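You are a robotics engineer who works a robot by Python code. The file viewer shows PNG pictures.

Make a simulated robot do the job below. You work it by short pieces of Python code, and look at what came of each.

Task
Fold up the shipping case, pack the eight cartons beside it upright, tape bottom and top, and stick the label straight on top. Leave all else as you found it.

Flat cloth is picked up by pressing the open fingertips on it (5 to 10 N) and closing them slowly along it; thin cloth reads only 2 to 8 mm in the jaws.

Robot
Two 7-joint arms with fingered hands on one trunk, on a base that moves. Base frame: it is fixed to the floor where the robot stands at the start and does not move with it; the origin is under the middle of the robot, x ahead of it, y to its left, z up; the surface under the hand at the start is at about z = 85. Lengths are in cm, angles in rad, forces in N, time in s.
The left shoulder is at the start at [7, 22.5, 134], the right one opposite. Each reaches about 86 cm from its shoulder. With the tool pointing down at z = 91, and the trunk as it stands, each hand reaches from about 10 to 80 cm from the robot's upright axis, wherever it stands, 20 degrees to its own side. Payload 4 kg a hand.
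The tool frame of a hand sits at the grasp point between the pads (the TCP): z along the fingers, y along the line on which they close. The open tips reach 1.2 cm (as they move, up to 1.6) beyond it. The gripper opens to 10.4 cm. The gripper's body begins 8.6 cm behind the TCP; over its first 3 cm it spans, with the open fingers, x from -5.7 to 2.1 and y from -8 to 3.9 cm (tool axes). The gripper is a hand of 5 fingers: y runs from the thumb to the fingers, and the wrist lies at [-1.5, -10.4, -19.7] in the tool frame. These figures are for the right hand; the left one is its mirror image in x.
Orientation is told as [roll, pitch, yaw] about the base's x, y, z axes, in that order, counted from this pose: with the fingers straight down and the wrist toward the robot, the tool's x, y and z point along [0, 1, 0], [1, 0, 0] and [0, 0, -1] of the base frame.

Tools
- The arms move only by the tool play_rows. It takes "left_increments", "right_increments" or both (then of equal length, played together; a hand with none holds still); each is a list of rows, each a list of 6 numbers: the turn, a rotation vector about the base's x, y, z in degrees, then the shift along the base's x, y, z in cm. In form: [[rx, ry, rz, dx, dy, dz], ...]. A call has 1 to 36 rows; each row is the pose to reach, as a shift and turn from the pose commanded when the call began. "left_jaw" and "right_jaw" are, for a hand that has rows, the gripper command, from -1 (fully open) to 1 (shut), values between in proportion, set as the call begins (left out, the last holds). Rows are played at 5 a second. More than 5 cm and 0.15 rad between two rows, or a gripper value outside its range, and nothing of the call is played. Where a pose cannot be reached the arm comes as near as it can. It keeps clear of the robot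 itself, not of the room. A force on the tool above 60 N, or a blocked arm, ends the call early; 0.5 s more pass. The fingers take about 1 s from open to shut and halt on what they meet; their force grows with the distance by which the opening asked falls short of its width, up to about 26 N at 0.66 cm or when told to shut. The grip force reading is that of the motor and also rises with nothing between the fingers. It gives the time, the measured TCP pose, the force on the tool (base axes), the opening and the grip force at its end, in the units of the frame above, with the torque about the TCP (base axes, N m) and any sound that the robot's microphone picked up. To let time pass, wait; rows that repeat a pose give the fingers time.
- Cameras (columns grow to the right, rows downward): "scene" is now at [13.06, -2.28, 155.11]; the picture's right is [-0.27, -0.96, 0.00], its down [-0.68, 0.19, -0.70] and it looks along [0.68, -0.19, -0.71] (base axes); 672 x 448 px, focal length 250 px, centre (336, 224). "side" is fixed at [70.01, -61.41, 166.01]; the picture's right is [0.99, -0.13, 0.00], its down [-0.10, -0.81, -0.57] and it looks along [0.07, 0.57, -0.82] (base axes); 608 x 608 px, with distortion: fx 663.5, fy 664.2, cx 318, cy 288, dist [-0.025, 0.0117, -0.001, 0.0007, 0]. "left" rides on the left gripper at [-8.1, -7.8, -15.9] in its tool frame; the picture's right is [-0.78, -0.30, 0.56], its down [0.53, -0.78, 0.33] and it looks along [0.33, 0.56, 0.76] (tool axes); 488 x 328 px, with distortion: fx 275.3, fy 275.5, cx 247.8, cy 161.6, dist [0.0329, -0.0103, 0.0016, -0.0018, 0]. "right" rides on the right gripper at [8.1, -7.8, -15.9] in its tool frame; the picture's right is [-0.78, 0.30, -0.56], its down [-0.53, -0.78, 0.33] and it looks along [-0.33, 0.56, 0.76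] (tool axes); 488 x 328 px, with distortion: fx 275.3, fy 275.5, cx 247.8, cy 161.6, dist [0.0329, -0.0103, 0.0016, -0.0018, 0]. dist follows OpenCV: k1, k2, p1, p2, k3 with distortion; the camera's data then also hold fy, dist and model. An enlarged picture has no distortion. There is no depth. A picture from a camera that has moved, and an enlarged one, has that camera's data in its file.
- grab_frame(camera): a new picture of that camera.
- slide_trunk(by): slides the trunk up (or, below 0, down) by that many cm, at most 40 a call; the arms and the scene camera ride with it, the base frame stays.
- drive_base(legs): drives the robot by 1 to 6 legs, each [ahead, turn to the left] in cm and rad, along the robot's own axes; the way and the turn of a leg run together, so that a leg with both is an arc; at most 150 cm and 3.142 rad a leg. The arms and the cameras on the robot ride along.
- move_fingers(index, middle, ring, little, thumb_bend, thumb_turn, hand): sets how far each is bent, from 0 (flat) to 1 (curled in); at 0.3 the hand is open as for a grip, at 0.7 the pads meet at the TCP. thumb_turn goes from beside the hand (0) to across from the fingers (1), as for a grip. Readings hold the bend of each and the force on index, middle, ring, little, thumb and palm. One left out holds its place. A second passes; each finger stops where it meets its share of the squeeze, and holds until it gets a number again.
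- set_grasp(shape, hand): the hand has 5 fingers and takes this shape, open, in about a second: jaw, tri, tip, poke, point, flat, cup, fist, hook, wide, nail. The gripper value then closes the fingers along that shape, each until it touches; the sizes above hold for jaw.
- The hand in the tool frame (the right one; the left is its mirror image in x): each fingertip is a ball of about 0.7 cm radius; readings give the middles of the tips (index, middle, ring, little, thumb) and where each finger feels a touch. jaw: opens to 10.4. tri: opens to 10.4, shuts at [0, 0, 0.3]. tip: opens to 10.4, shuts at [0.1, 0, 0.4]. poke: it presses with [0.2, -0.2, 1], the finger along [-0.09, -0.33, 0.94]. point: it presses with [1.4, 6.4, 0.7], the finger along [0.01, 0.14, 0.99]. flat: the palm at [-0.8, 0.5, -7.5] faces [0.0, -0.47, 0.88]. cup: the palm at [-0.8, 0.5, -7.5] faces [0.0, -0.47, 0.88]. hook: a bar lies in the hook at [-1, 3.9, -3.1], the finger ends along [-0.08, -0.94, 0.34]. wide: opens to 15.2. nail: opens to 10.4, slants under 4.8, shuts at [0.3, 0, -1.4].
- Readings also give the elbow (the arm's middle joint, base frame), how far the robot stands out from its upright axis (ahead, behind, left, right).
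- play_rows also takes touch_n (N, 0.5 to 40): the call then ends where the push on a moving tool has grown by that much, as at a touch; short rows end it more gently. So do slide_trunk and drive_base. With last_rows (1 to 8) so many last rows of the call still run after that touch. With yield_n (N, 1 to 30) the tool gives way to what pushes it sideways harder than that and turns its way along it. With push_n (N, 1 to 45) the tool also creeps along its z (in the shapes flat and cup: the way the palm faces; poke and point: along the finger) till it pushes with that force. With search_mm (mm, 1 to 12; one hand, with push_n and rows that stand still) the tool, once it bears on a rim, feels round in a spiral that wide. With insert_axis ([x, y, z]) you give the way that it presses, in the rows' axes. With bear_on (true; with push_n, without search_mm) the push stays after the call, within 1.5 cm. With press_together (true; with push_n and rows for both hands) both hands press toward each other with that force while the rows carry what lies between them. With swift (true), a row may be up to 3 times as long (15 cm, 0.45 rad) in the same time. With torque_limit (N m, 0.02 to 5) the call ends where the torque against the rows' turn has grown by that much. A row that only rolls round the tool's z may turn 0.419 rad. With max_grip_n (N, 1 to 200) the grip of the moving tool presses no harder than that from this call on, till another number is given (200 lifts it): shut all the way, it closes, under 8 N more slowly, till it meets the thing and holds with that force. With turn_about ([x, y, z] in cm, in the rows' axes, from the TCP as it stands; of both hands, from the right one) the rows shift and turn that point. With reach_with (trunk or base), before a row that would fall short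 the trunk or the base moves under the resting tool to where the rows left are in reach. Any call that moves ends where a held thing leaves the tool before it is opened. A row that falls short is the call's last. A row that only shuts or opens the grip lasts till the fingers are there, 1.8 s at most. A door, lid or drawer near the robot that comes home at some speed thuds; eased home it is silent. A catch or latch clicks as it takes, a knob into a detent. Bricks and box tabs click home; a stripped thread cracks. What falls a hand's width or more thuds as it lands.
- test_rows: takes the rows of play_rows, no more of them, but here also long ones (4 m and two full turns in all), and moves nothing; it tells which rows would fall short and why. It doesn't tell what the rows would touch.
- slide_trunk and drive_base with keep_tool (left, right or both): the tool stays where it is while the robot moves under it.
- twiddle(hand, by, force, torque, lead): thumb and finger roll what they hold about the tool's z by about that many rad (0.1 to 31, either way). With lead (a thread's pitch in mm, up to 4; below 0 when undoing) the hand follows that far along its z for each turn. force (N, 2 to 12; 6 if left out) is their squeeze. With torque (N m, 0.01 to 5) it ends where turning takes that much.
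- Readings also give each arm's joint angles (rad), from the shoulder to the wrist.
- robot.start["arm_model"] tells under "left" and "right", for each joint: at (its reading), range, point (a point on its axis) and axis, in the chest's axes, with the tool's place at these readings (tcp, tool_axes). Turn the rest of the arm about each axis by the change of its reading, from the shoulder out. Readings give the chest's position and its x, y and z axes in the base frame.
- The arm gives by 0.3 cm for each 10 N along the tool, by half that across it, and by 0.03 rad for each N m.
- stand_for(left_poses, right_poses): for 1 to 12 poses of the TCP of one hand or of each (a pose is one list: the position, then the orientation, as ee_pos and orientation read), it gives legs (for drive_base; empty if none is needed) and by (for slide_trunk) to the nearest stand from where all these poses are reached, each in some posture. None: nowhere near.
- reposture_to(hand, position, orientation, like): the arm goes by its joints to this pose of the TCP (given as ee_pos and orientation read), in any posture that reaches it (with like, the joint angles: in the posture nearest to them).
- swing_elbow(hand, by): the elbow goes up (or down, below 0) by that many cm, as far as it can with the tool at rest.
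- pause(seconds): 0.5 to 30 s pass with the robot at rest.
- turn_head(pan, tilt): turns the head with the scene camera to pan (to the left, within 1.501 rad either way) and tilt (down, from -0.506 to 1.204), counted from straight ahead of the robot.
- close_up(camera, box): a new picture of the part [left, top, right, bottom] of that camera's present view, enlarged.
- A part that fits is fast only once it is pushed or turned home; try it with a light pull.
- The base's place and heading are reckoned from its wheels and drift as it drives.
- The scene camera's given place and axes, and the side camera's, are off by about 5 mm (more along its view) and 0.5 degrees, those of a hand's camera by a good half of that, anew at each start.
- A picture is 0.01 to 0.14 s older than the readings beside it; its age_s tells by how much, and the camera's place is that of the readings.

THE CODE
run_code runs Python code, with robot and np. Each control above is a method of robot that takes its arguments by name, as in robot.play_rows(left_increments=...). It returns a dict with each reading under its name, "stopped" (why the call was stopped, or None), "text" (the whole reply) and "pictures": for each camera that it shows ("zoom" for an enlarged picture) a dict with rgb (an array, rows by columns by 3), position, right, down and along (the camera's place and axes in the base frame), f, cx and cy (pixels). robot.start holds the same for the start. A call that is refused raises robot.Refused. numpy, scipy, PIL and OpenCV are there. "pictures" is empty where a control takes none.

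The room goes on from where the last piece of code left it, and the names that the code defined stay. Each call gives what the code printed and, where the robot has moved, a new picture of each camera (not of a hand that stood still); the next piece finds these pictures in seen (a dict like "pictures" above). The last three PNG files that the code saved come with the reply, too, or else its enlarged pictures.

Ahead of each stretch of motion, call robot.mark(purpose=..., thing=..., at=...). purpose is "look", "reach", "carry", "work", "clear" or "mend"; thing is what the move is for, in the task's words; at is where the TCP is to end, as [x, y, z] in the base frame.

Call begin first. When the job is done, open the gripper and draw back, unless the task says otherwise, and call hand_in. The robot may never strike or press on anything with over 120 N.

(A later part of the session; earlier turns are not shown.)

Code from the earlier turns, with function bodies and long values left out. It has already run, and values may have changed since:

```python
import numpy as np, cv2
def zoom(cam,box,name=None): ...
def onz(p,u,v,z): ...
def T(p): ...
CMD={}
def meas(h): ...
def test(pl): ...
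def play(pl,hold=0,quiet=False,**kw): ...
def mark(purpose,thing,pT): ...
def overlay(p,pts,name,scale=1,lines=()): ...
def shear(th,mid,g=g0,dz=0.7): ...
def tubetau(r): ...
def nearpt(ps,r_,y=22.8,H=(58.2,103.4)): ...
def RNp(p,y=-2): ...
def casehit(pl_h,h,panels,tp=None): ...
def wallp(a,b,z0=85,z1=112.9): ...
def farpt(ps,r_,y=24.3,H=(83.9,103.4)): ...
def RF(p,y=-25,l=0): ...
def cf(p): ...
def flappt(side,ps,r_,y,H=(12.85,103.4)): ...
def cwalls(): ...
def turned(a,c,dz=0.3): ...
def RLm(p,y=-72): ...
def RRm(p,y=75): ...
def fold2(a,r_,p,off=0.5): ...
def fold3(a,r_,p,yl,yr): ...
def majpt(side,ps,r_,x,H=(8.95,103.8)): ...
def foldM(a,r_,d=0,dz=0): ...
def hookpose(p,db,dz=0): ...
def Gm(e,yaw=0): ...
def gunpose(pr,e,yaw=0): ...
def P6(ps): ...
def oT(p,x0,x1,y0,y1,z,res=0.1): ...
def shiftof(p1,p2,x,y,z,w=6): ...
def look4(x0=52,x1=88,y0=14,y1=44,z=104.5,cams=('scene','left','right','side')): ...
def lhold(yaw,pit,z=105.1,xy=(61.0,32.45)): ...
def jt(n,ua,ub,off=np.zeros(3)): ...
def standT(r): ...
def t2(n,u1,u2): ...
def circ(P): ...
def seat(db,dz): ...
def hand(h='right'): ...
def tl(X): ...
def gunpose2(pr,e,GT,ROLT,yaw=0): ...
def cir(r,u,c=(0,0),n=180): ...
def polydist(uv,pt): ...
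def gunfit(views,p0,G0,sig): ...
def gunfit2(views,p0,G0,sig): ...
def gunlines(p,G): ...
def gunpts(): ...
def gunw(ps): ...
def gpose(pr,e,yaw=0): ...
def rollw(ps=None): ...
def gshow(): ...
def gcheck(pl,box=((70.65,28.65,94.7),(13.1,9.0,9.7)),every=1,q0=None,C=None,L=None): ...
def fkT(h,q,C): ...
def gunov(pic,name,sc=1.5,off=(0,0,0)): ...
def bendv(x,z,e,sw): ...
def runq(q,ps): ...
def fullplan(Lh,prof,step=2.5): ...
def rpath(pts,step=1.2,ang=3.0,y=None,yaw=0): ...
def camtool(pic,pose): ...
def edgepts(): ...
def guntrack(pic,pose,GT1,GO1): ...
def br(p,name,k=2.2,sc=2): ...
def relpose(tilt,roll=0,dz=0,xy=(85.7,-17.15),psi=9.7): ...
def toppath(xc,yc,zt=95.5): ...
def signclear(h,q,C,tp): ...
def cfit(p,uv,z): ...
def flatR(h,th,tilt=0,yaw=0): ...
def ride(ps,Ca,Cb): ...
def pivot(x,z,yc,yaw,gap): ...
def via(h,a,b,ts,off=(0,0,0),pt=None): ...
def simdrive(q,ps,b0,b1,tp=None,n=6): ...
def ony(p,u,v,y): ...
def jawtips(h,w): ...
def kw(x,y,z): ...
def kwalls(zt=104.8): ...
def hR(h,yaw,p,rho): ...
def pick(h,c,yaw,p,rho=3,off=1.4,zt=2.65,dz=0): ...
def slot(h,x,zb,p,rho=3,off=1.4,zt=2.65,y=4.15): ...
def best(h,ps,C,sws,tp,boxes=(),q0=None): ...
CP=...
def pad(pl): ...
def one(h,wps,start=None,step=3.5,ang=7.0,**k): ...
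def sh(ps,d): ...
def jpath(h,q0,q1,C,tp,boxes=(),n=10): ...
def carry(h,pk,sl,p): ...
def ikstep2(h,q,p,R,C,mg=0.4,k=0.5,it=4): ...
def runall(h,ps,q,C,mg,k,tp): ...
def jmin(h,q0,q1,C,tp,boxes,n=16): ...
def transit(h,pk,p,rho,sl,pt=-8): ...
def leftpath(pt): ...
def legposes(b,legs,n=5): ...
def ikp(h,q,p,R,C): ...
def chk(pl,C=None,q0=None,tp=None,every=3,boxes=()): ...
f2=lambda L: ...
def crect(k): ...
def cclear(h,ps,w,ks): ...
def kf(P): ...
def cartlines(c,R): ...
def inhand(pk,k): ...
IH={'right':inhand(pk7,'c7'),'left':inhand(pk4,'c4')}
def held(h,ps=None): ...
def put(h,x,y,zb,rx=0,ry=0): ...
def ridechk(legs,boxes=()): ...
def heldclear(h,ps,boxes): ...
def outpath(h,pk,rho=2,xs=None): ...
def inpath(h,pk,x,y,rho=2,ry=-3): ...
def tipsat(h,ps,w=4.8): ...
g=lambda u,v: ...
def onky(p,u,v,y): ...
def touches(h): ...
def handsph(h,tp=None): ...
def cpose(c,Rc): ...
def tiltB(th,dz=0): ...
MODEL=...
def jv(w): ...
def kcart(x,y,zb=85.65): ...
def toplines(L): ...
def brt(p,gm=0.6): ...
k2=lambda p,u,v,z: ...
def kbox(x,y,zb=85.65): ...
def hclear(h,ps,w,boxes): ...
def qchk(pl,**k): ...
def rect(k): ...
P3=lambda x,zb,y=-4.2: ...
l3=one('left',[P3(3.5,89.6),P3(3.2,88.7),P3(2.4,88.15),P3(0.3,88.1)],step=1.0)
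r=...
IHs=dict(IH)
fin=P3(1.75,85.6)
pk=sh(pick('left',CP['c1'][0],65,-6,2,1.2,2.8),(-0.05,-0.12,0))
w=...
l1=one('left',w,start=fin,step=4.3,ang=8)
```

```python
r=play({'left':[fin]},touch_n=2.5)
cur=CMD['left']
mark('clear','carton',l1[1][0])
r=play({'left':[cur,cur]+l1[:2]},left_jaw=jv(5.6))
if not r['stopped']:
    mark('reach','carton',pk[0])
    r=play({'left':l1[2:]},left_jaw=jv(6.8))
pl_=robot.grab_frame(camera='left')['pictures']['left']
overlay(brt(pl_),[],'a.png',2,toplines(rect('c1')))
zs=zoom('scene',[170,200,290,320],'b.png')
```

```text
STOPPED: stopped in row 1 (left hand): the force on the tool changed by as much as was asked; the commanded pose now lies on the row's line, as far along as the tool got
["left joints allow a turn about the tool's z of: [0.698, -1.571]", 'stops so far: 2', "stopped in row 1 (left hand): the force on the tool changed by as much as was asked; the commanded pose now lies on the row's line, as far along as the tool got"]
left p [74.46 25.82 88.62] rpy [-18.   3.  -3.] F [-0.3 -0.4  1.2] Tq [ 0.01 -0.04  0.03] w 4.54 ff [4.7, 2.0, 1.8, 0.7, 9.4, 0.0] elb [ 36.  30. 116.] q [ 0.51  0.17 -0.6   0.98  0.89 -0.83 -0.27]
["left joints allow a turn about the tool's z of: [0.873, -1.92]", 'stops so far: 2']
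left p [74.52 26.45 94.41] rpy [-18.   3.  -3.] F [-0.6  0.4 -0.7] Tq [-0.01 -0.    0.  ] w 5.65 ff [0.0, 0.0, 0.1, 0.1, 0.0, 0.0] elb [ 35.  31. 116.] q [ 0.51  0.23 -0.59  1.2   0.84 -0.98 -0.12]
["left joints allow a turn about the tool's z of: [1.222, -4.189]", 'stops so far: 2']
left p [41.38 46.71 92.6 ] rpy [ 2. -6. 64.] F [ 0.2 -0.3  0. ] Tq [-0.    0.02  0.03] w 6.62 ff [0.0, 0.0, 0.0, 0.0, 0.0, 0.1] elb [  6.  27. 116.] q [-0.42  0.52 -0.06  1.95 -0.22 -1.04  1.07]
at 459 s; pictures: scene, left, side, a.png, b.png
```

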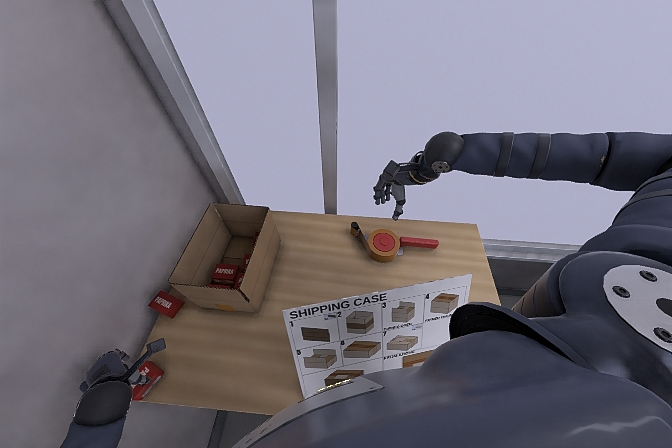

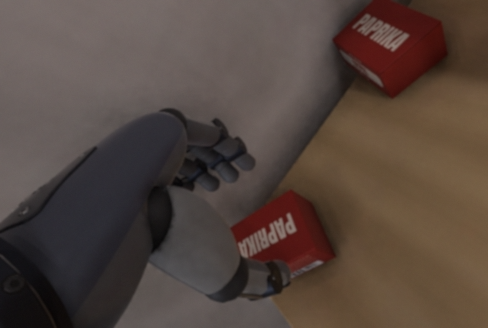

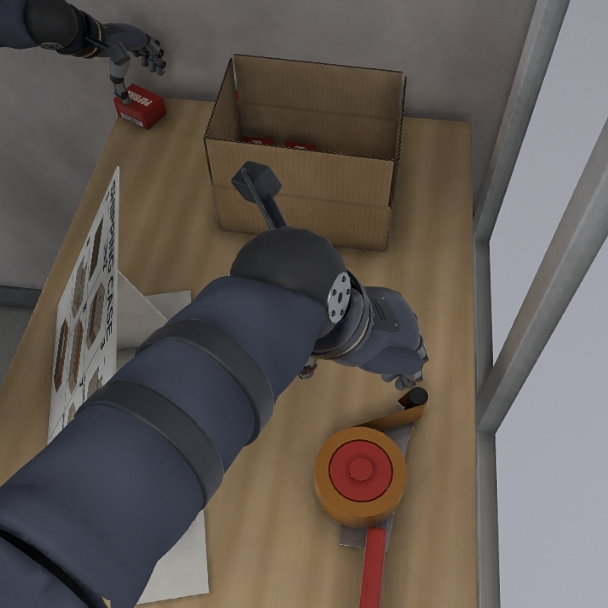

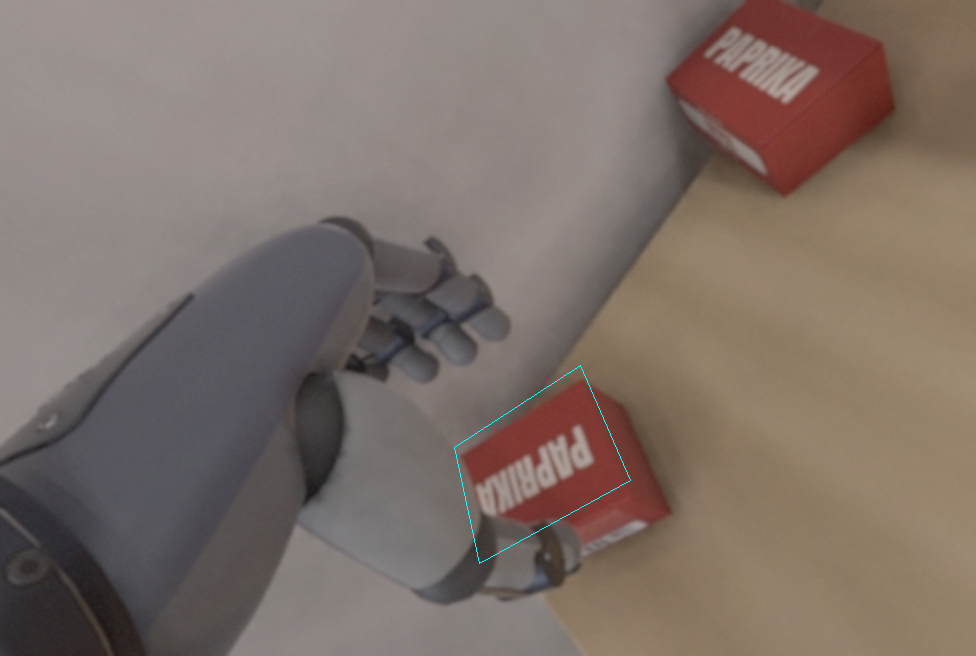

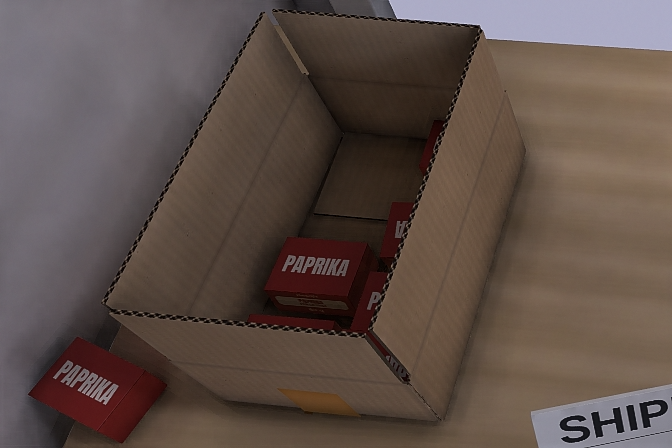

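```python
pk=sh(pk,(-0.04,-0.08,0))
r=play({'left':one('left',[pk],step=1.5)},touch_n=4)
if not r['stopped']:
    r=play({'left':[pk]*3},left_jaw=1,max_grip_n=10)
hand('left')
tc=touches('left'); print(tc)
m=meas('left'); IH['left']=inhand(m,'c1'); print(IH['left'][0])
print('X_R',[kf(T(onz(zs,u,v,89.5))).round(1) for u,v in [(393,203),(379,257)]],'B_R',[kf(T(onz(zs,u,v,89.65))).round(1) for u,v in [(370,272)]])
```

```text
["left joints allow a turn about the tool's z of: [1.047, -4.014]", 'stops so far: 2']
left p [41.29 46.81 87.83] rpy [ 2. -6. 64.] F [-0.2  0.5 -0.3] Tq [ 0.02  0.03 -0.03] w 6.62 ff [0.1, 0.0, 0.0, 0.1, 0.0, 0.0] elb [  7.  26. 116.] q [-0.39  0.46 -0.08  1.78 -0.29 -0.91  1.1 ]
["left joints allow a turn about the tool's z of: [1.047, -4.014]", 'stops so far: 2']
left p [41.29 46.85 87.86] rpy [ 2. -6. 65.] F [ 0.   0.6 -1.1] Tq [-0.02 -0.04 -0.02] w 4.62 ff [5.1, 2.7, 1.8, 0.0, 9.6, 0.0] elb [  7.  26. 115.] q [-0.39  0.46 -0.08  1.78 -0.29 -0.91  1.1 ]
tips [[-0.66, 2.97, 0.38], [1.14, 2.92, 0.44], [2.65, 2.99, 0.0], [4.27, 2.71, -1.25], [0.0, -3.28, 0.34]]
bend [0.52, 0.52, 0.53, 0.57, 0.53, 1.0] ff [5.1, 2.7, 1.8, 0.0, 9.6, 0.0] grip 10.1
['left_touch: [[-0.59, 2.39, 0.45], [1.06, 2.51, 0.33], [2.68, 2.48, -0.09], -, [-0.08, -2.68, 0.33]]']
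[[-0.59, 2.39, 0.45], [1.06, 2.51, 0.33], [2.68, 2.48, -0.09], None, [-0.08, -2.68, 0.33]]
[1.18 0.14 0.92]
X_R [array([ 4.2, -0.1, 89.5]), array([-1. , -0.7, 89.5])] B_R [array([-2.5, -0.5, 89.6])]
at 464 s; pictures: scene, left, side
```

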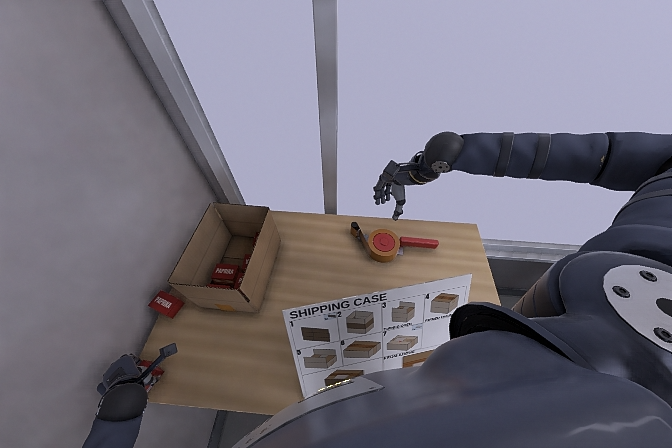

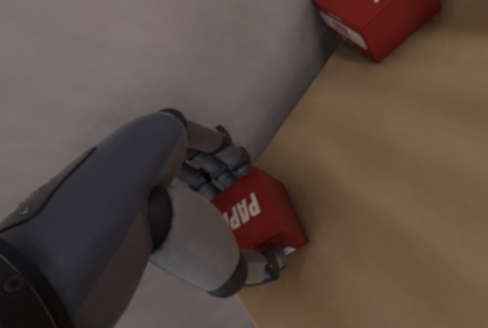

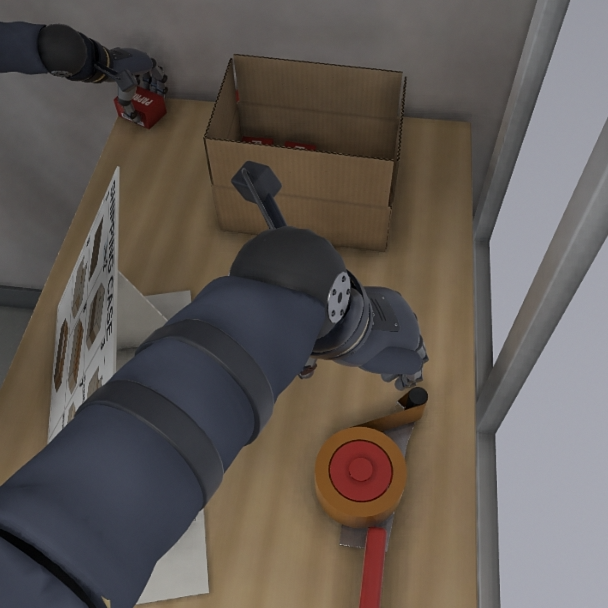

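```python
IH['left'][0][1]=-0.15
PL=lambda x,zb,ry=0,y=4.25,rx=0: put('left',x,y,zb,rx,ry)
w2=[sh(pk,(0.2,-0.6,4.5)),(np.array([45,43.5,100.5]),hR('left',55,-4,2)),(np.array([54.5,38,109.3]),hR('left',32,-1,2)),(np.array([65,35,110.3]),hR('left',10,1,2)),PL(3.0,106.3,5,3.8),PL(3.6,103,5,4.0),PL(4.0,96,4),PL(4.0,91.2,4)]
l2=one('left',w2,step=4.3,ang=8); heldclear('left',l2,kwalls()); heldclear('left',l2,[crect('c3')])
q=chk({'left':l2},tp={'left':jawtips('left',4.8)},every=0,boxes=kwalls())
mark('carry','carton',PL(6.6,85.65)[0])
r=play({'left':l2})
c,Rc=held('left'); print(kf(c))
pl_=robot.grab_frame(camera='left')['pictures']['left']
overlay(brt(pl_),[kw(12.7,-8.7,85.65),kw(12.7,8.7,85.65)],'a.png',2,toplines(cartlines(c,Rc))+toplines(kcart(10.15,-4.7))+toplines(kcart(1.6,-4.1,85.4))+toplines(kcart(-2.6,4.3,85.5)))
```

```text
carton clear (1.0, 15)
carton clear (11.09, 1)
n 17 {'l sign': (19.0, 15, 18), 'l err': (-0.0, 16, 0), 'l wall': (0.8, 0, 39), 'l elbwall': (10.5, 9, 7), 'l box': (0.4, 15, 25), 'arms': (31.5, 11, 0)}
["left joints allow a turn about the tool's z of: [1.047, -1.396]", 'stops so far: 2']
left p [76.97 33.93 94.36] rpy [ 2. -2. -3.] F [ 0.3 -0.8 -0.1] Tq [-0.01 -0.   -0.01] w 4.57 ff [4.9, 3.3, 1.0, 0.0, 9.1, 0.0] elb [ 35.  33. 117.] q [ 0.56  0.27 -0.65  1.17  0.58 -0.84 -0.15]
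[ 3.85  4.38 93.47]
at 467 s; pictures: scene, left, side, a.png
```

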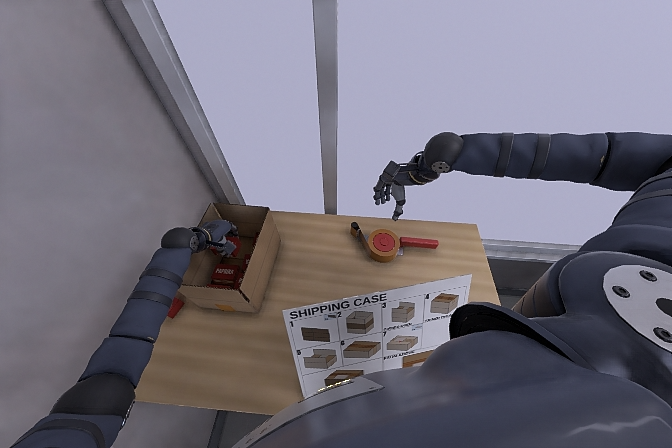

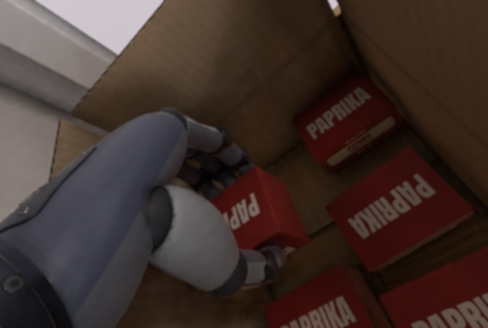

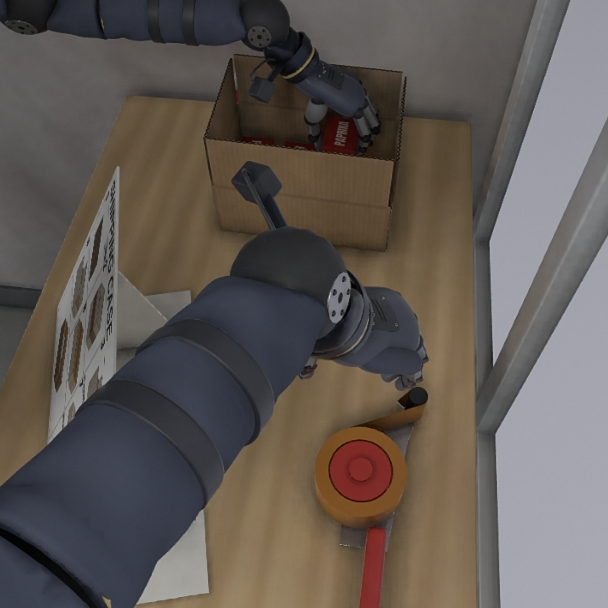

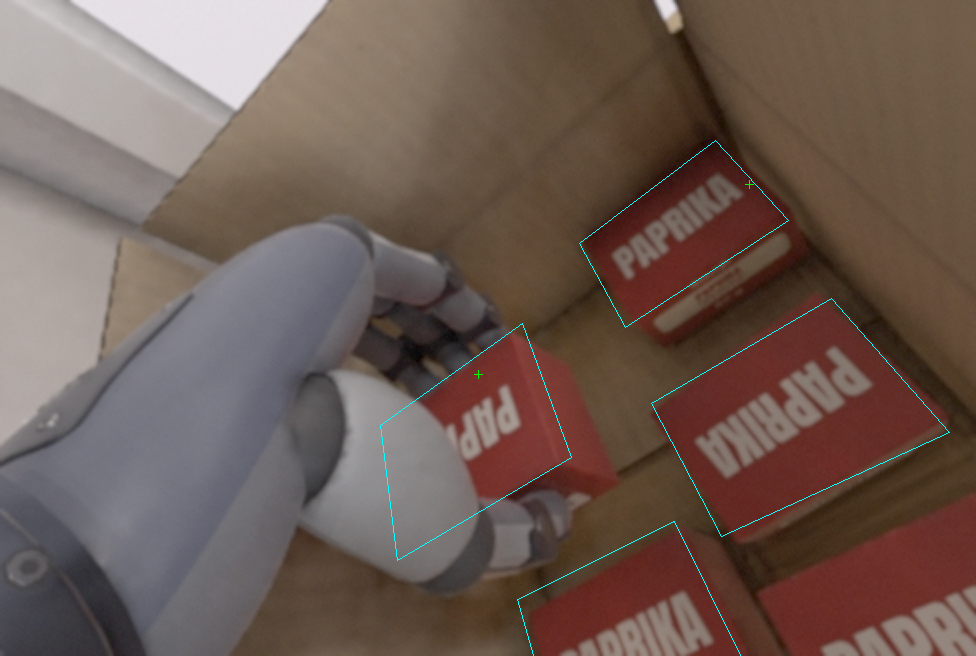

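```python
l3=one('left',[PL(3.8,88.9,4,4.1),PL(3.0,88.1,4,4.1),PL(0.4,88.0,4,4.1)],step=1.0)
r=play({'left':l3},touch_n=3.5); print(kf(held('left')[0]))
if not r['stopped']:
    l4=one('left',[PL(3.5,87.6,3,4.1),PL(6.4,86.6,0.5,4.1),PL(6.8,85.65,0,4.1)],step=1.2)
    r=play({'left':l4},touch_n=2.5); print(kf(held('left')[0]))
```

```text
["left joints allow a turn about the tool's z of: [1.047, -1.222]", 'stops so far: 2']
left p [73.7  33.82 91.08] rpy [ 2. -2. -3.] F [ 0.5 -0.8 -0.7] Tq [-0.01 -0.    0.03] w 4.57 ff [5.4, 2.9, 1.1, 0.1, 8.9, 0.1] elb [ 32.  32. 116.] q [ 0.46  0.31 -0.64  1.21  0.57 -0.77 -0.15]
[ 0.59  4.12 90.2 ]
STOPPED: stopped in row 7 (left hand): the force on the tool changed by as much as was asked; the commanded pose now lies on the row's line, as far along as the tool got
["left joints allow a turn about the tool's z of: [0.524, -0.873]", 'stops so far: 2', "stopped in row 7 (left hand): the force on the tool changed by as much as was asked; the commanded pose now lies on the row's line, as far along as the tool got"]
left p [79.81 33.49 88.9 ] rpy [ 2. -6. -3.] F [-0.6  0.3 -0.7] Tq [-0.03 -0.01  0.02] w 4.57 ff [5.2, 3.3, 1.1, 0.0, 9.3, 0.0] elb [ 38.  30. 118.] q [ 0.6   0.15 -0.67  0.84  0.66 -0.56 -0.31]
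[ 6.77  4.09 88.01]
at 474 s; pictures: scene, left, side
```

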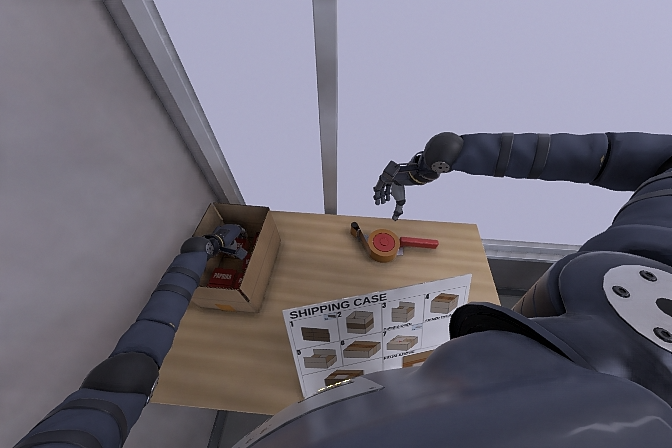

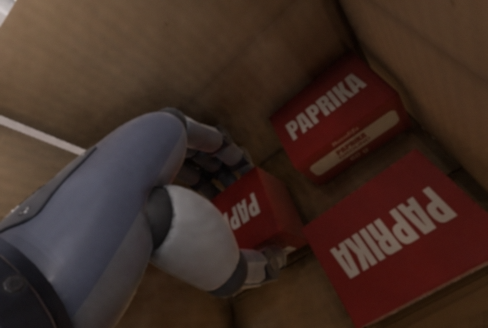

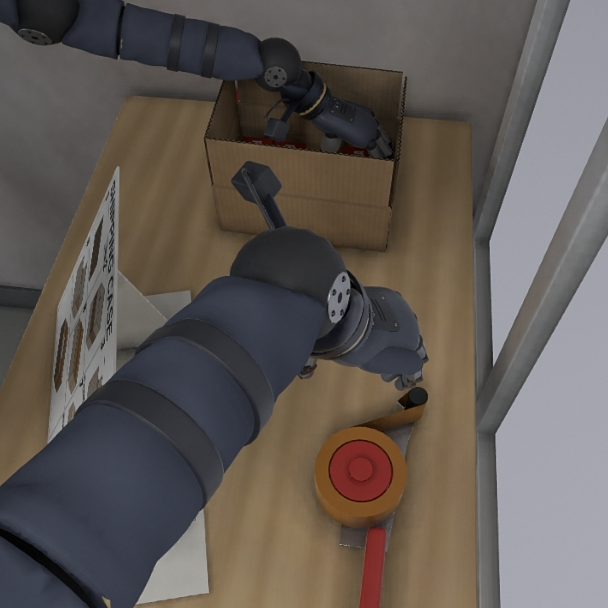

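```python
IHs=dict(IH)
for yw,p_,rho,off in [(-10,5,6,1.5),(-12,6,6,1.7),(-14,6,7,1.6),(-18,6,8,1.6),(-8,6,4,1.7),(-12,8,5,1.8)]:
    pk=pick('left',CP['c3'][0],yw,p_,rho,off,2.85); CPs=CP['c3']; CP['tmp']=(CPs[0],yw); IH['left']=inhand(pk,'tmp')
    print(yw,p_,rho,off,'pick',cclear('left',pk,7.4,['c3']),min(hclear('left',pk,7.4,kwalls())),qchk({'left':[pk]*4},tp={'left':jawtips('left',7.4)},boxes=kwalls())[1].split("'l err'")[1])
    for x,zb,ry,rx in [(4.9,88.2,0,-2),(1.6,85.5,0,0),(1.6,85.6,0,-3)]:
        ps=put('left',x,4.4,zb,rx,ry)
        print('      ',x,hclear('left',ps,5.5,kwalls()+[kbox(-4.95,4.2),kbox(10.15,4.2)]),qchk({'left':[ps]*3},tp={'left':jawtips('left',5.5)},boxes=kwalls())[1].split("'l box'")[1].split("'arms'")[0])
IH.update(IHs); print(MODEL)
```

```text
-10 5 6 1.5 pick {'c3': (0.9, 13), 'table': 1.34, 'wall': 0.37} (4.77, 6) : (-0.0, 3, 0), 'l wall': (0.4, 3, 23), 'l elbwall': (5.5, 0, 11), 'l box': (4.8, 3, 24), 'arms': (34.0, 0, 0)}
       4.9 [(8.89, 2), (1.08, 18), (0.73, 20), (1.7, 0), (3.34, 13), (0.04, 9)] : (0.7, 0, 38), 
       1.6 [(5.14, 0), (4.38, 18), (0.95, 20), (-0.79, 0), (-0.25, 13), (0.15, 19)] : (-0.8, 0, 18), 
       1.6 [(5.2, 0), (4.38, 18), (0.61, 20), (0.31, 0), (-0.25, 13), (0.15, 19)] : (0.3, 0, 18), 
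-12 6 6 1.7 pick {'c3': (0.95, 13), 'table': 1.26, 'wall': 0.59} (4.48, 6) : (-0.0, 3, 0), 'l wall': (0.4, 3, 17), 'l elbwall': (5.4, 0, 11), 'l box': (4.5, 3, 24), 'arms': (34.0, 0, 0)}
       4.9 [(9.19, 2), (1.01, 18), (0.92, 20), (1.71, 0), (3.37, 13), (-0.01, 9)] : (0.9, 0, 38), 
       1.6 [(5.46, 0), (4.31, 18), (1.14, 20), (-0.97, 0), (-0.25, 13), (0.13, 19)] : (-1.0, 0, 18), 
       1.6 [(5.53, 0), (4.31, 18), (0.81, 20), (0.17, 0), (-0.25, 13), (0.13, 19)] : (0.2, 2, 18), 
-14 6 7 1.6 pick {'c3': (1.03, 13), 'table': 1.25, 'wall': 0.66} (4.37, 6) : (-0.0, 3, 0), 'l wall': (0.3, 0, 17), 'l elbwall': (5.3, 0, 11), 'l box': (4.4, 3, 24), 'arms': (34.0, 0, 0)}
       4.9 [(9.19, 2), (1.01, 18), (0.92, 20), (1.47, 0), (3.37, 13), (-0.02, 9)] : (0.9, 0, 38), 
       1.6 [(5.46, 0), (4.31, 18), (1.14, 20), (-1.2, 0), (-0.25, 13), (0.13, 19)] : (-1.2, 0, 18), 
       1.6 [(5.51, 0), (4.31, 18), (0.8, 20), (-0.08, 0), (-0.25, 13), (0.13, 19)] : (-0.1, 0, 18), 
-18 6 8 1.6 pick {'c3': (1.05, 10), 'table': 1.25, 'wall': 0.82} (4.02, 14) : (-0.0, 3, 0), 'l wall': (0.1, 3, 17), 'l elbwall': (5.1, 3, 11), 'l box': (4.0, 0, 32), 'arms': (34.0, 0, 0)}
       4.9 [(9.19, 2), (1.01, 18), (1.01, 20), (1.18, 0), (3.37, 13), (-0.03, 9)] : (1.0, 0, 38), 
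       1.6 [(5.46, 0), (4.31, 18), (1.22, 21), (-1.5, 0), (-0.25, 13), (0.13, 19)] : (-1.5, 2, 18), 
       1.6 [(5.49, 0), (4.31, 18), (0.9, 20), (-0.43, 0), (-0.25, 13), (0.13, 19)] : (-0.4, 2, 18), 
-8 6 4 1.7 pick {'c3': (0.78, 13), 'table': 1.28, 'wall': 0.25} (4.92, 6) : (-0.0, 3, 0), 'l wall': (0.2, 0, 23), 'l elbwall': (5.6, 3, 11), 'l box': (4.9, 0, 24), 'arms': (34.0, 0, 0)}
       4.9 [(9.19, 2), (1.01, 18), (0.71, 7), (2.3, 0), (3.37, 13), (0.01, 9)] : (0.7, 0, 25), 
       1.6 [(5.49, 0), (4.31, 18), (0.95, 20), (-0.29, 0), (-0.25, 13), (0.13, 19)] : (-0.3, 0, 18), 
       1.6 [(5.58, 0), (4.31, 18), (0.55, 7), (0.86, 0), (-0.25, 13), (0.13, 19)] : (0.5, 0, 25), 
-12 8 5 1.8 pick {'c3': (0.91, 13), 'table': 1.12, 'wall': 0.58} (4.48, 6) : (-0.0, 3, 0), 'l wall': (0.3, 3, 17), 'l elbwall': (5.4, 0, 11), 'l box': (4.5, 3, 24), 'arms': (34.0, 0, 0)}
       4.9 [(9.78, 2), (0.88, 18), (0.91, 20), (2.15, 0), (3.44, 13), (-0.11, 9)] : (0.9, 2, 36), 
       1.6 [(6.13, 0), (4.18, 18), (1.13, 20), (-0.65, 0), (-0.23, 13), (0.09, 19)] : (-0.6, 2, 18), 
       1.6 [(6.22, 0), (4.18, 18), (0.79, 7), (0.54, 0), (-0.23, 13), (0.09, 19)] : (0.5, 0, 18), 
[0.5, 0.5]
at 474 s; pictures: none, as the robot has not moved
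```

```python
pk=pick('left',CP['c3'][0],-11,6,5,1.7,2.85)
cur=CMD['left']
w=[sh(cur,(-0.1,0,4)),(kw(5.8,2.7,98),hR('left',-3,-4,2)),(kw(4.0,3.5,107.3),hR('left',-3,-3,2)),(np.array([69,40.5,108.8]),hR('left',-4,-3,3)),(np.array([62,46.3,106.5]),hR('left',-7,0,5)),(np.array([59.5,48.1,100]),hR('left',-10,4,5)),sh(pk,(0,-0.2,5))]
l1=one('left',w,step=4.3,ang=8)
full=l1+one('left',[pk],start=l1[-1],step=2)
q=chk({'left':full},tp={'left':jawtips('left',7.2)},every=2,boxes=kwalls())
MODEL[:]=[.6,1]; q=chk({'left':full},tp={'left':jawtips('left',7.2)},every=0,boxes=kwalls()); MODEL[:]=[.5,.5]
print([min(hclear('left',x,5.5 if i<3 else 7.2,kwalls())) for i,x in enumerate(l1)])
```

```text
0 l [80. 33. 91.] elb [ 38.  31. 117.] [ 0.6  0.2 -0.7  0.9  0.6 -0.6 -0.3]
2 l [79. 33. 99.] elb [ 36.  33. 118.] [ 0.6  0.3 -0.6  1.3  0.6 -0.9 -0.1]
4 l [ 77.  34. 107.] elb [ 35.  36. 119.] [ 0.6  0.3 -0.6  1.5  0.6 -1.2 -0. ]
6 l [ 71.  39. 109.] elb [ 30.  39. 120.] [ 0.5  0.5 -0.5  1.7  0.7 -1.2 -0.1]
8 l [ 65.  44. 108.] elb [ 24.  42. 121.] [ 0.4  0.7 -0.4  1.7  0.9 -1.1 -0.2]
10 l [ 60.  48. 103.] elb [ 20.  42. 122.] [ 0.3  0.8 -0.4  1.6  1.  -1.1 -0.4]
12 l [59. 48. 95.] elb [ 22.  40. 120.] [ 0.3  0.7 -0.5  1.4  1.  -1.  -0.6]
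14 l [59. 49. 92.] elb [ 22.  40. 119.] [ 0.3  0.7 -0.5  1.3  1.  -0.9 -0.6]
16 l [59. 49. 89.] elb [ 23.  39. 118.] [ 0.3  0.6 -0.5  1.2  1.  -0.8 -0.7]
17 l [59. 49. 88.] elb [ 24.  38. 118.] [ 0.3  0.6 -0.5  1.2  1.  -0.8 -0.7]
n 18 {'l sign': (19.2, 0, 11), 'l err': (-0.0, 17, 0), 'l wall': (0.2, 17, 17), 'l elbwall': (4.7, 10, 11), 'l box': (-0.4, 0, 36), 'arms': (32.7, 4, 0)}
n 18 {'l sign': (19.3, 0, 11), 'l err': (-0.0, 17, 0), 'l wall': (0.2, 17, 17), 'l elbwall': (4.6, 10, 11), 'l box': (-0.4, 0, 36), 'arms': (32.7, 4, 0)}
[(-0.0, 18), (0.28, 18), (0.83, 20), (1.24, 12), (3.07, 11), (3.14, 11), (2.87, 13), (2.97, 13), (3.31, 9), (4.23, 9), (4.2, 14), (4.32, 14), (4.43, 6), (4.46, 6)]
at 474 s; pictures: none, as the robot has not moved
```

```python
mark('clear','carton',l1[1][0])
r=play({'left':[sh(cur,(0,0,-0.15)),sh(cur,(-0.05,0,-0.15))]+l1[:2]},left_jaw=jv(5.6))
if not r['stopped']:
    mark('reach','carton',pk[0])
    r=play({'left':l1[2:]},left_jaw=jv(7.4))
pl_=robot.grab_frame(camera='left')['pictures']['left']
overlay(brt(pl_),[],'a.png',2,toplines(rect('c3')))
zs=zoom('scene',[170,200,290,320],'b.png')
```

```text
["left joints allow a turn about the tool's z of: [0.873, -1.222]", 'stops so far: 2']
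left p [79.08 33.4  95.06] rpy [ 2. -5. -3.] F [-0.1  0.4 -0.1] Tq [-0.02 -0.03  0.  ] w 5.6 ff [0.0, 0.1, 0.0, 0.0, 0.0, 0.0] elb [ 36.  32. 117.] q [ 0.57  0.23 -0.64  1.13  0.56 -0.78 -0.16]
["left joints allow a turn about the tool's z of: [1.396, -3.142]", 'stops so far: 2']
left p [59.12 48.7  92.54] rpy [  5.   6. -11.] F [ 0.1 -0.3 -0.7] Tq [0.04 0.03 0.  ] w 7.41 ff [0.0, 0.0, 0.0, 0.1, 0.0, 0.1] elb [ 22.  40. 119.] q [ 0.33  0.68 -0.47  1.34  0.99 -0.92 -0.62]
at 478 s; pictures: scene, left, side, a.png, b.png
```

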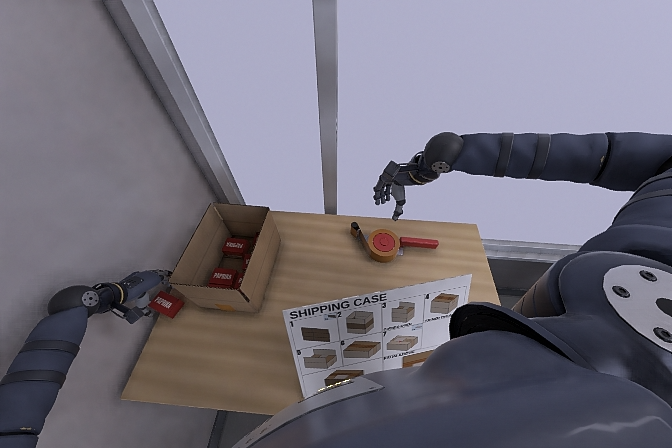

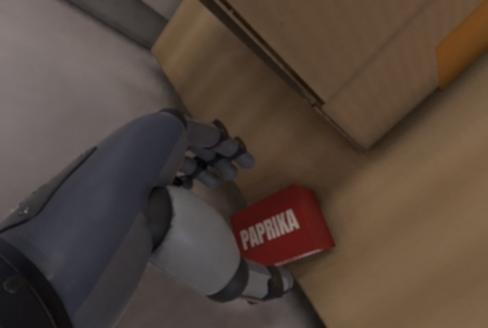

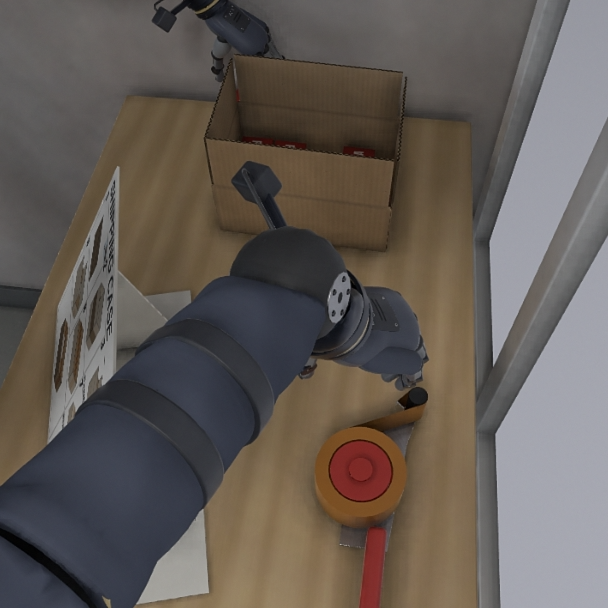

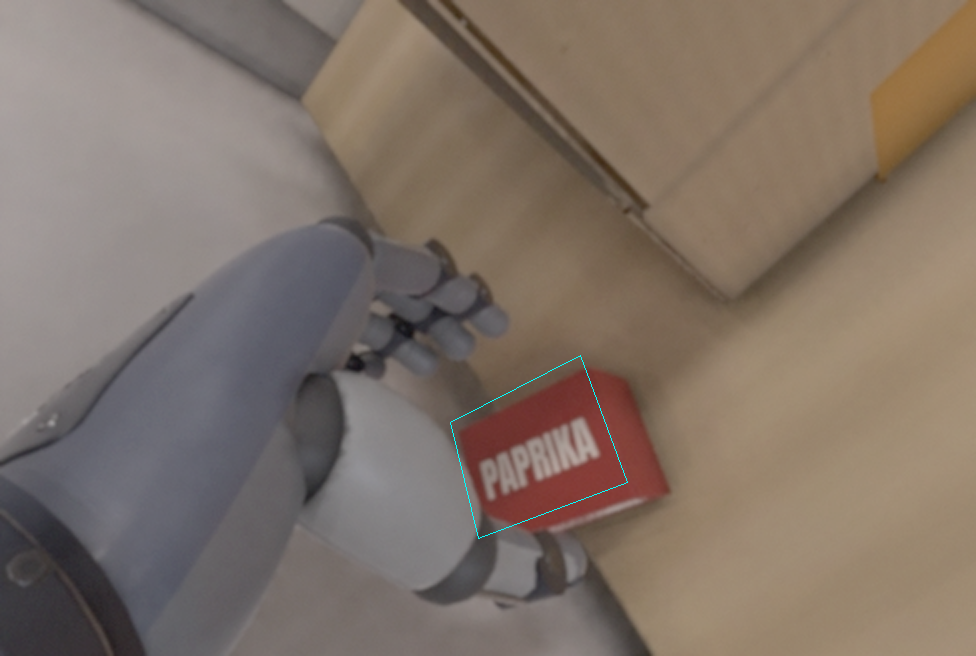

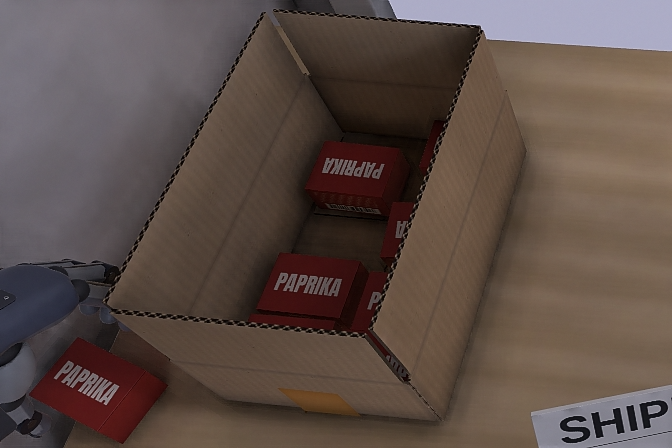

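```python
print('D_L',[kf(T(onz(zs,u,v,89.65))).round(2) for u,v in [(327,141),(403,148),(385,196),(304,189)]])
print('B_L',[kf(T(onz(zs,u,v,89.65))).round(2) for u,v in [(279,253),(360,261),(338,319),(255,309)]])
pk=sh(pk,(-0.15,0,0))
r=play({'left':one('left',[pk],step=1.5)},touch_n=4)
if not r['stopped']:
    r=play({'left':[pk]*3},left_jaw=1,max_grip_n=10)
hand('left')
```

```text
D_L [array([ 9.68,  8.24, 89.65]), array([ 9.87,  0.95, 89.65]), array([ 4.77,  0.86, 89.65]), array([ 4.51,  8.35, 89.65])]
B_L [array([-1.81,  8.  , 89.65]), array([-1.62,  0.8 , 89.65]), array([-6.86,  0.73, 89.65]), array([-6.93,  7.9 , 89.65])]
["left joints allow a turn about the tool's z of: [0.873, -2.793]", 'stops so far: 2']
left p [59.15 48.98 87.79] rpy [  5.   6. -11.] F [0.9 1.4 0.1] Tq [-0.    0.01 -0.02] w 7.41 ff [0.0, 0.0, 0.0, 0.1, 0.0, 0.1] elb [ 24.  38. 118.] q [ 0.35  0.61 -0.49  1.16  1.02 -0.81 -0.75]
["left joints allow a turn about the tool's z of: [0.873, -2.793]", 'stops so far: 2']
left p [59.13 48.98 87.81] rpy [  5.   6. -11.] F [-1.  -0.7 -0.4] Tq [ 0.04 -0.02  0.01] w 4.63 ff [5.1, 2.5, 0.0, 0.8, 8.6, 0.0] elb [ 24.  38. 118.] q [ 0.35  0.61 -0.49  1.16  1.02 -0.81 -0.74]
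tips [[-0.58, 2.73, 0.4], [1.11, 2.81, 0.33], [2.69, 3.08, -0.05], [4.28, 2.62, -1.21], [-0.13, -3.48, 0.3]]
bend [0.54, 0.54, 0.52, 0.58, 0.53, 1.0] ff [5.1, 2.5, 0.0, 0.8, 8.6, 0.0] grip 10.2
['left_touch: [[-0.6, 2.18, 0.51], [1.12, 2.26, 0.41], -, [4.22, 2.13, -0.81], [-0.09, -3.0, 0.16]]']
at 482 s; pictures: scene, left, side
```

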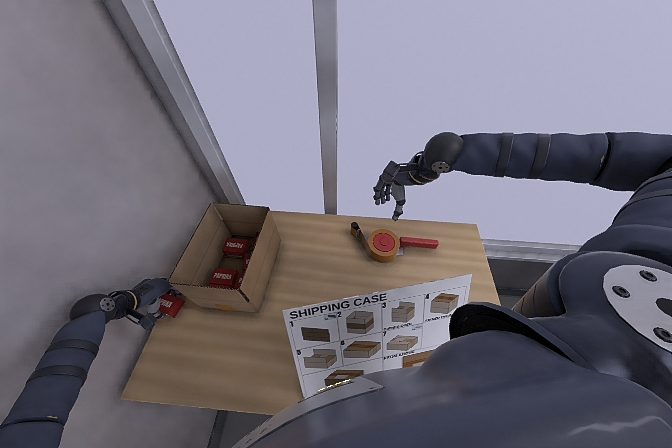

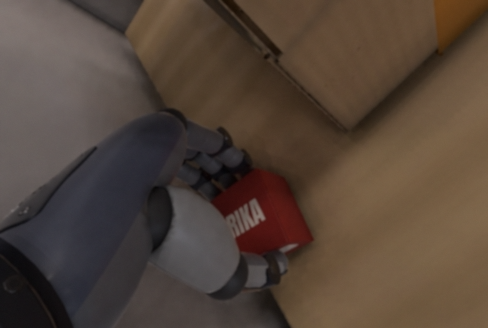

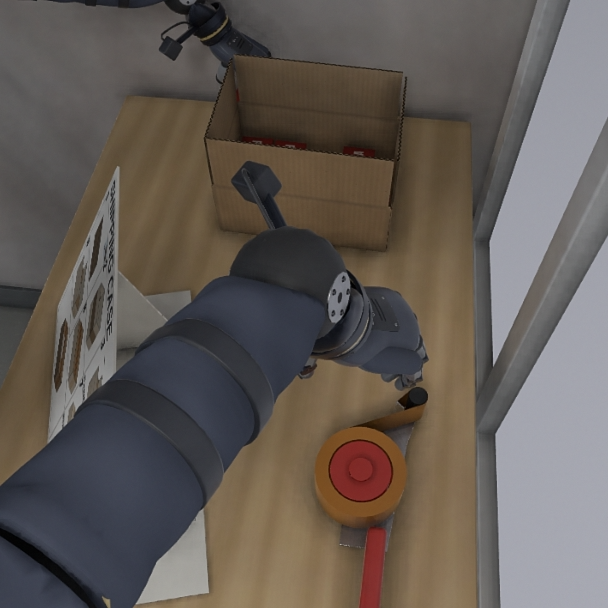

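```python
m=meas('left'); CP['tmp']=(CP['c3'][0],-13); IH['left']=inhand(m,'tmp'); print(IH['left'][0]); IH['left'][0][1]=-0.35
w2=[sh(pk,(0,-0.8,4.5)),(np.array([59.3,47.3,101]),hR('left',-9,4,5)),(np.array([61,45.5,108.6]),hR('left',-7,1,5)),(np.array([68,38.5,110.2]),hR('left',-3,2,4)),PL(1.0,106.2,0,4.0,-1),PL(1.1,103,1,4.1,-1),PL(1.1,96,3,4.3,-2),PL(1.1,90.8,4,4.4,-2)]
l2=one('left',w2,step=4.3,ang=8); heldclear('left',l2,kwalls())
q=chk({'left':l2},tp={'left':jawtips('left',4.8)},every=0,boxes=kwalls())
MODEL[:]=[.6,1]; q=chk({'left':l2},tp={'left':jawtips('left',4.8)},every=3,boxes=kwalls()); MODEL[:]=[.5,.5]
print(max(cartlines(*held('left',x))[0][:,1].max() for x in l2))
```

```text
[1.41 0.17 0.92]
carton clear (0.85, 14)
n 15 {'l sign': (19.3, 13, 18), 'l err': (-0.0, 14, 0), 'l wall': (0.6, 0, 17), 'l elbwall': (4.9, 4, 11), 'l box': (0.5, 14, 38), 'arms': (30.8, 10, 0)}
0 l [59. 48. 90.] elb [ 23.  39. 119.] [ 0.3  0.6 -0.5  1.3  1.  -0.9 -0.7]
3 l [ 59.  47. 102.] elb [ 20.  42. 122.] [ 0.3  0.8 -0.4  1.6  1.  -1.1 -0.4]
6 l [ 63.  43. 110.] elb [ 23.  42. 122.] [ 0.4  0.7 -0.4  1.8  0.9 -1.2 -0.1]
9 l [ 74.  34. 110.] elb [ 35.  37. 121.] [ 0.7  0.4 -0.6  1.6  0.6 -1.4  0.1]
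12 l [75. 34. 99.] elb [ 36.  35. 119.] [ 0.6  0.3 -0.7  1.3  0.5 -1.2  0. ]
14 l [75. 34. 94.] elb [ 37.  33. 118.] [ 0.6  0.3 -0.7  1.1  0.5 -1.  -0. ]
n 15 {'l sign': (19.3, 13, 18), 'l err': (-0.0, 14, 0), 'l wall': (0.6, 0, 17), 'l elbwall': (4.9, 4, 11), 'l box': (0.5, 14, 38), 'arms': (30.8, 10, 0)}
53.97789916594091
at 482 s; pictures: none, as the robot has not moved
```

```python
mark('carry','carton',PL(1.7,85.5)[0])
r=play({'left':l2})
c,Rc=held('left'); print(kf(c))
pl_=robot.grab_frame(camera='left')['pictures']['left']
overlay(brt(pl_),[],'a.png',2,cartlines(c,Rc)+toplines(kcart(6.8,4.55))+toplines(kcart(1.6,-4.1,85.4))+toplines(kcart(-4.6,4.35)))
zs=zoom('scene',[190,220,280,280],'b.png')
```

```text
["left joints allow a turn about the tool's z of: [0.873, -1.745]", 'stops so far: 2']
left p [74.59 33.73 93.56] rpy [ 3. 10. -1.] F [ 0.4 -0.1 -0.7] Tq [-0.02 -0.05 -0.02] w 4.53 ff [6.0, 2.7, 1.1, 0.0, 9.7, 0.1] elb [ 37.  33. 118.] q [ 0.62  0.26 -0.71  1.14  0.54 -1.04 -0.04]
[ 1.07  4.29 92.78]
at 486 s; pictures: scene, left, side, a.png, b.png
```

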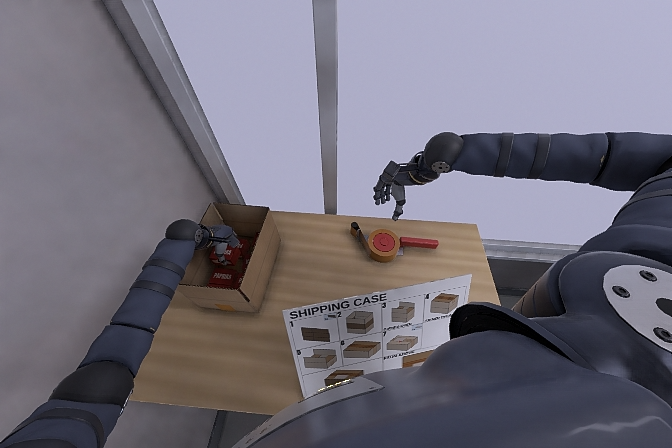

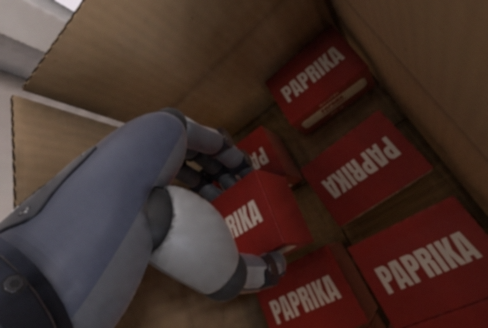

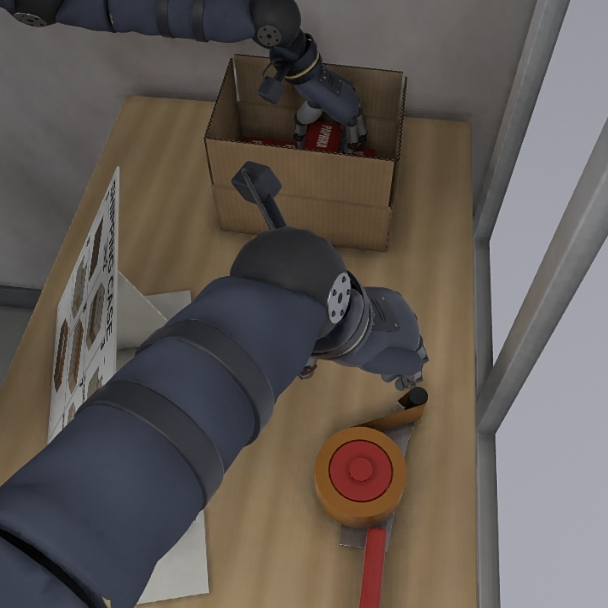

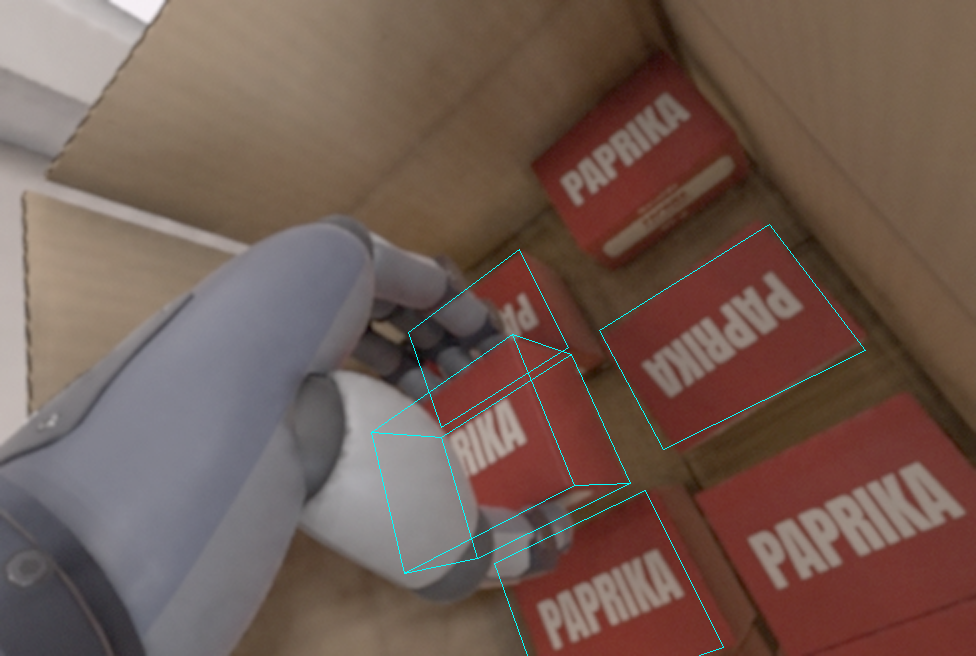

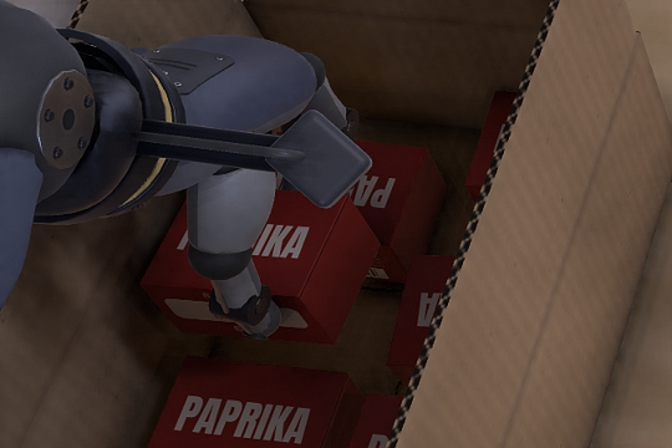

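```python
V=cartlines(c,Rc)
print('model top',[kf(v).round(2) for v in V[1][:4]]); print('model bot',[kf(v).round(2) for v in V[0][:4]])
print('near-right top',kf(T(onz(zs,303,300,V[1][0][2]))),'near-left top',kf(T(onz(zs,141,284,V[1][3][2]))),'far-right top',kf(T(onz(zs,348,196,V[1][1][2]))))
print('near-right bot',kf(T(onz(zs,333,344,V[0][0][2]))),'near-left bot',kf(T(onz(zs,180,331,V[0][3][2]))),'far-right bot',kf(T(onz(zs,380,245,V[0][1][2]))))
print('B_L far',kf(T(onz(zs,187,356,89.65))),kf(T(onz(zs,348,373,89.65))),'D_L',kf(T(onz(zs,426,147,89.65))),kf(T(onz(zs,389,245,89.65))))
```

```text
model top [array([-1.4 ,  0.79, 95.1 ]), array([ 3.79,  0.76, 94.73]), array([ 3.81,  7.95, 94.45]), array([-1.37,  7.98, 94.82])]
model bot [array([-1.68,  0.64, 91.11]), array([ 3.5 ,  0.61, 90.74]), array([ 3.53,  7.8 , 90.46]), array([-1.66,  7.83, 90.84])]
near-right top [-0.98  1.05 95.1 ] near-left top [-1.02  8.07 94.82] far-right top [ 4.16  1.18 94.73]
near-right bot [-1.02  1.13 91.11] near-left bot [-1.17  7.99 90.84] far-right bot [ 4.02  1.   90.74]
B_L far [-1.76  7.91 89.65] [-1.62  0.73 89.65] D_L [ 9.81  1.24 89.65] [ 4.61  1.15 89.65]
at 486 s; pictures: none, as the robot has not moved
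```

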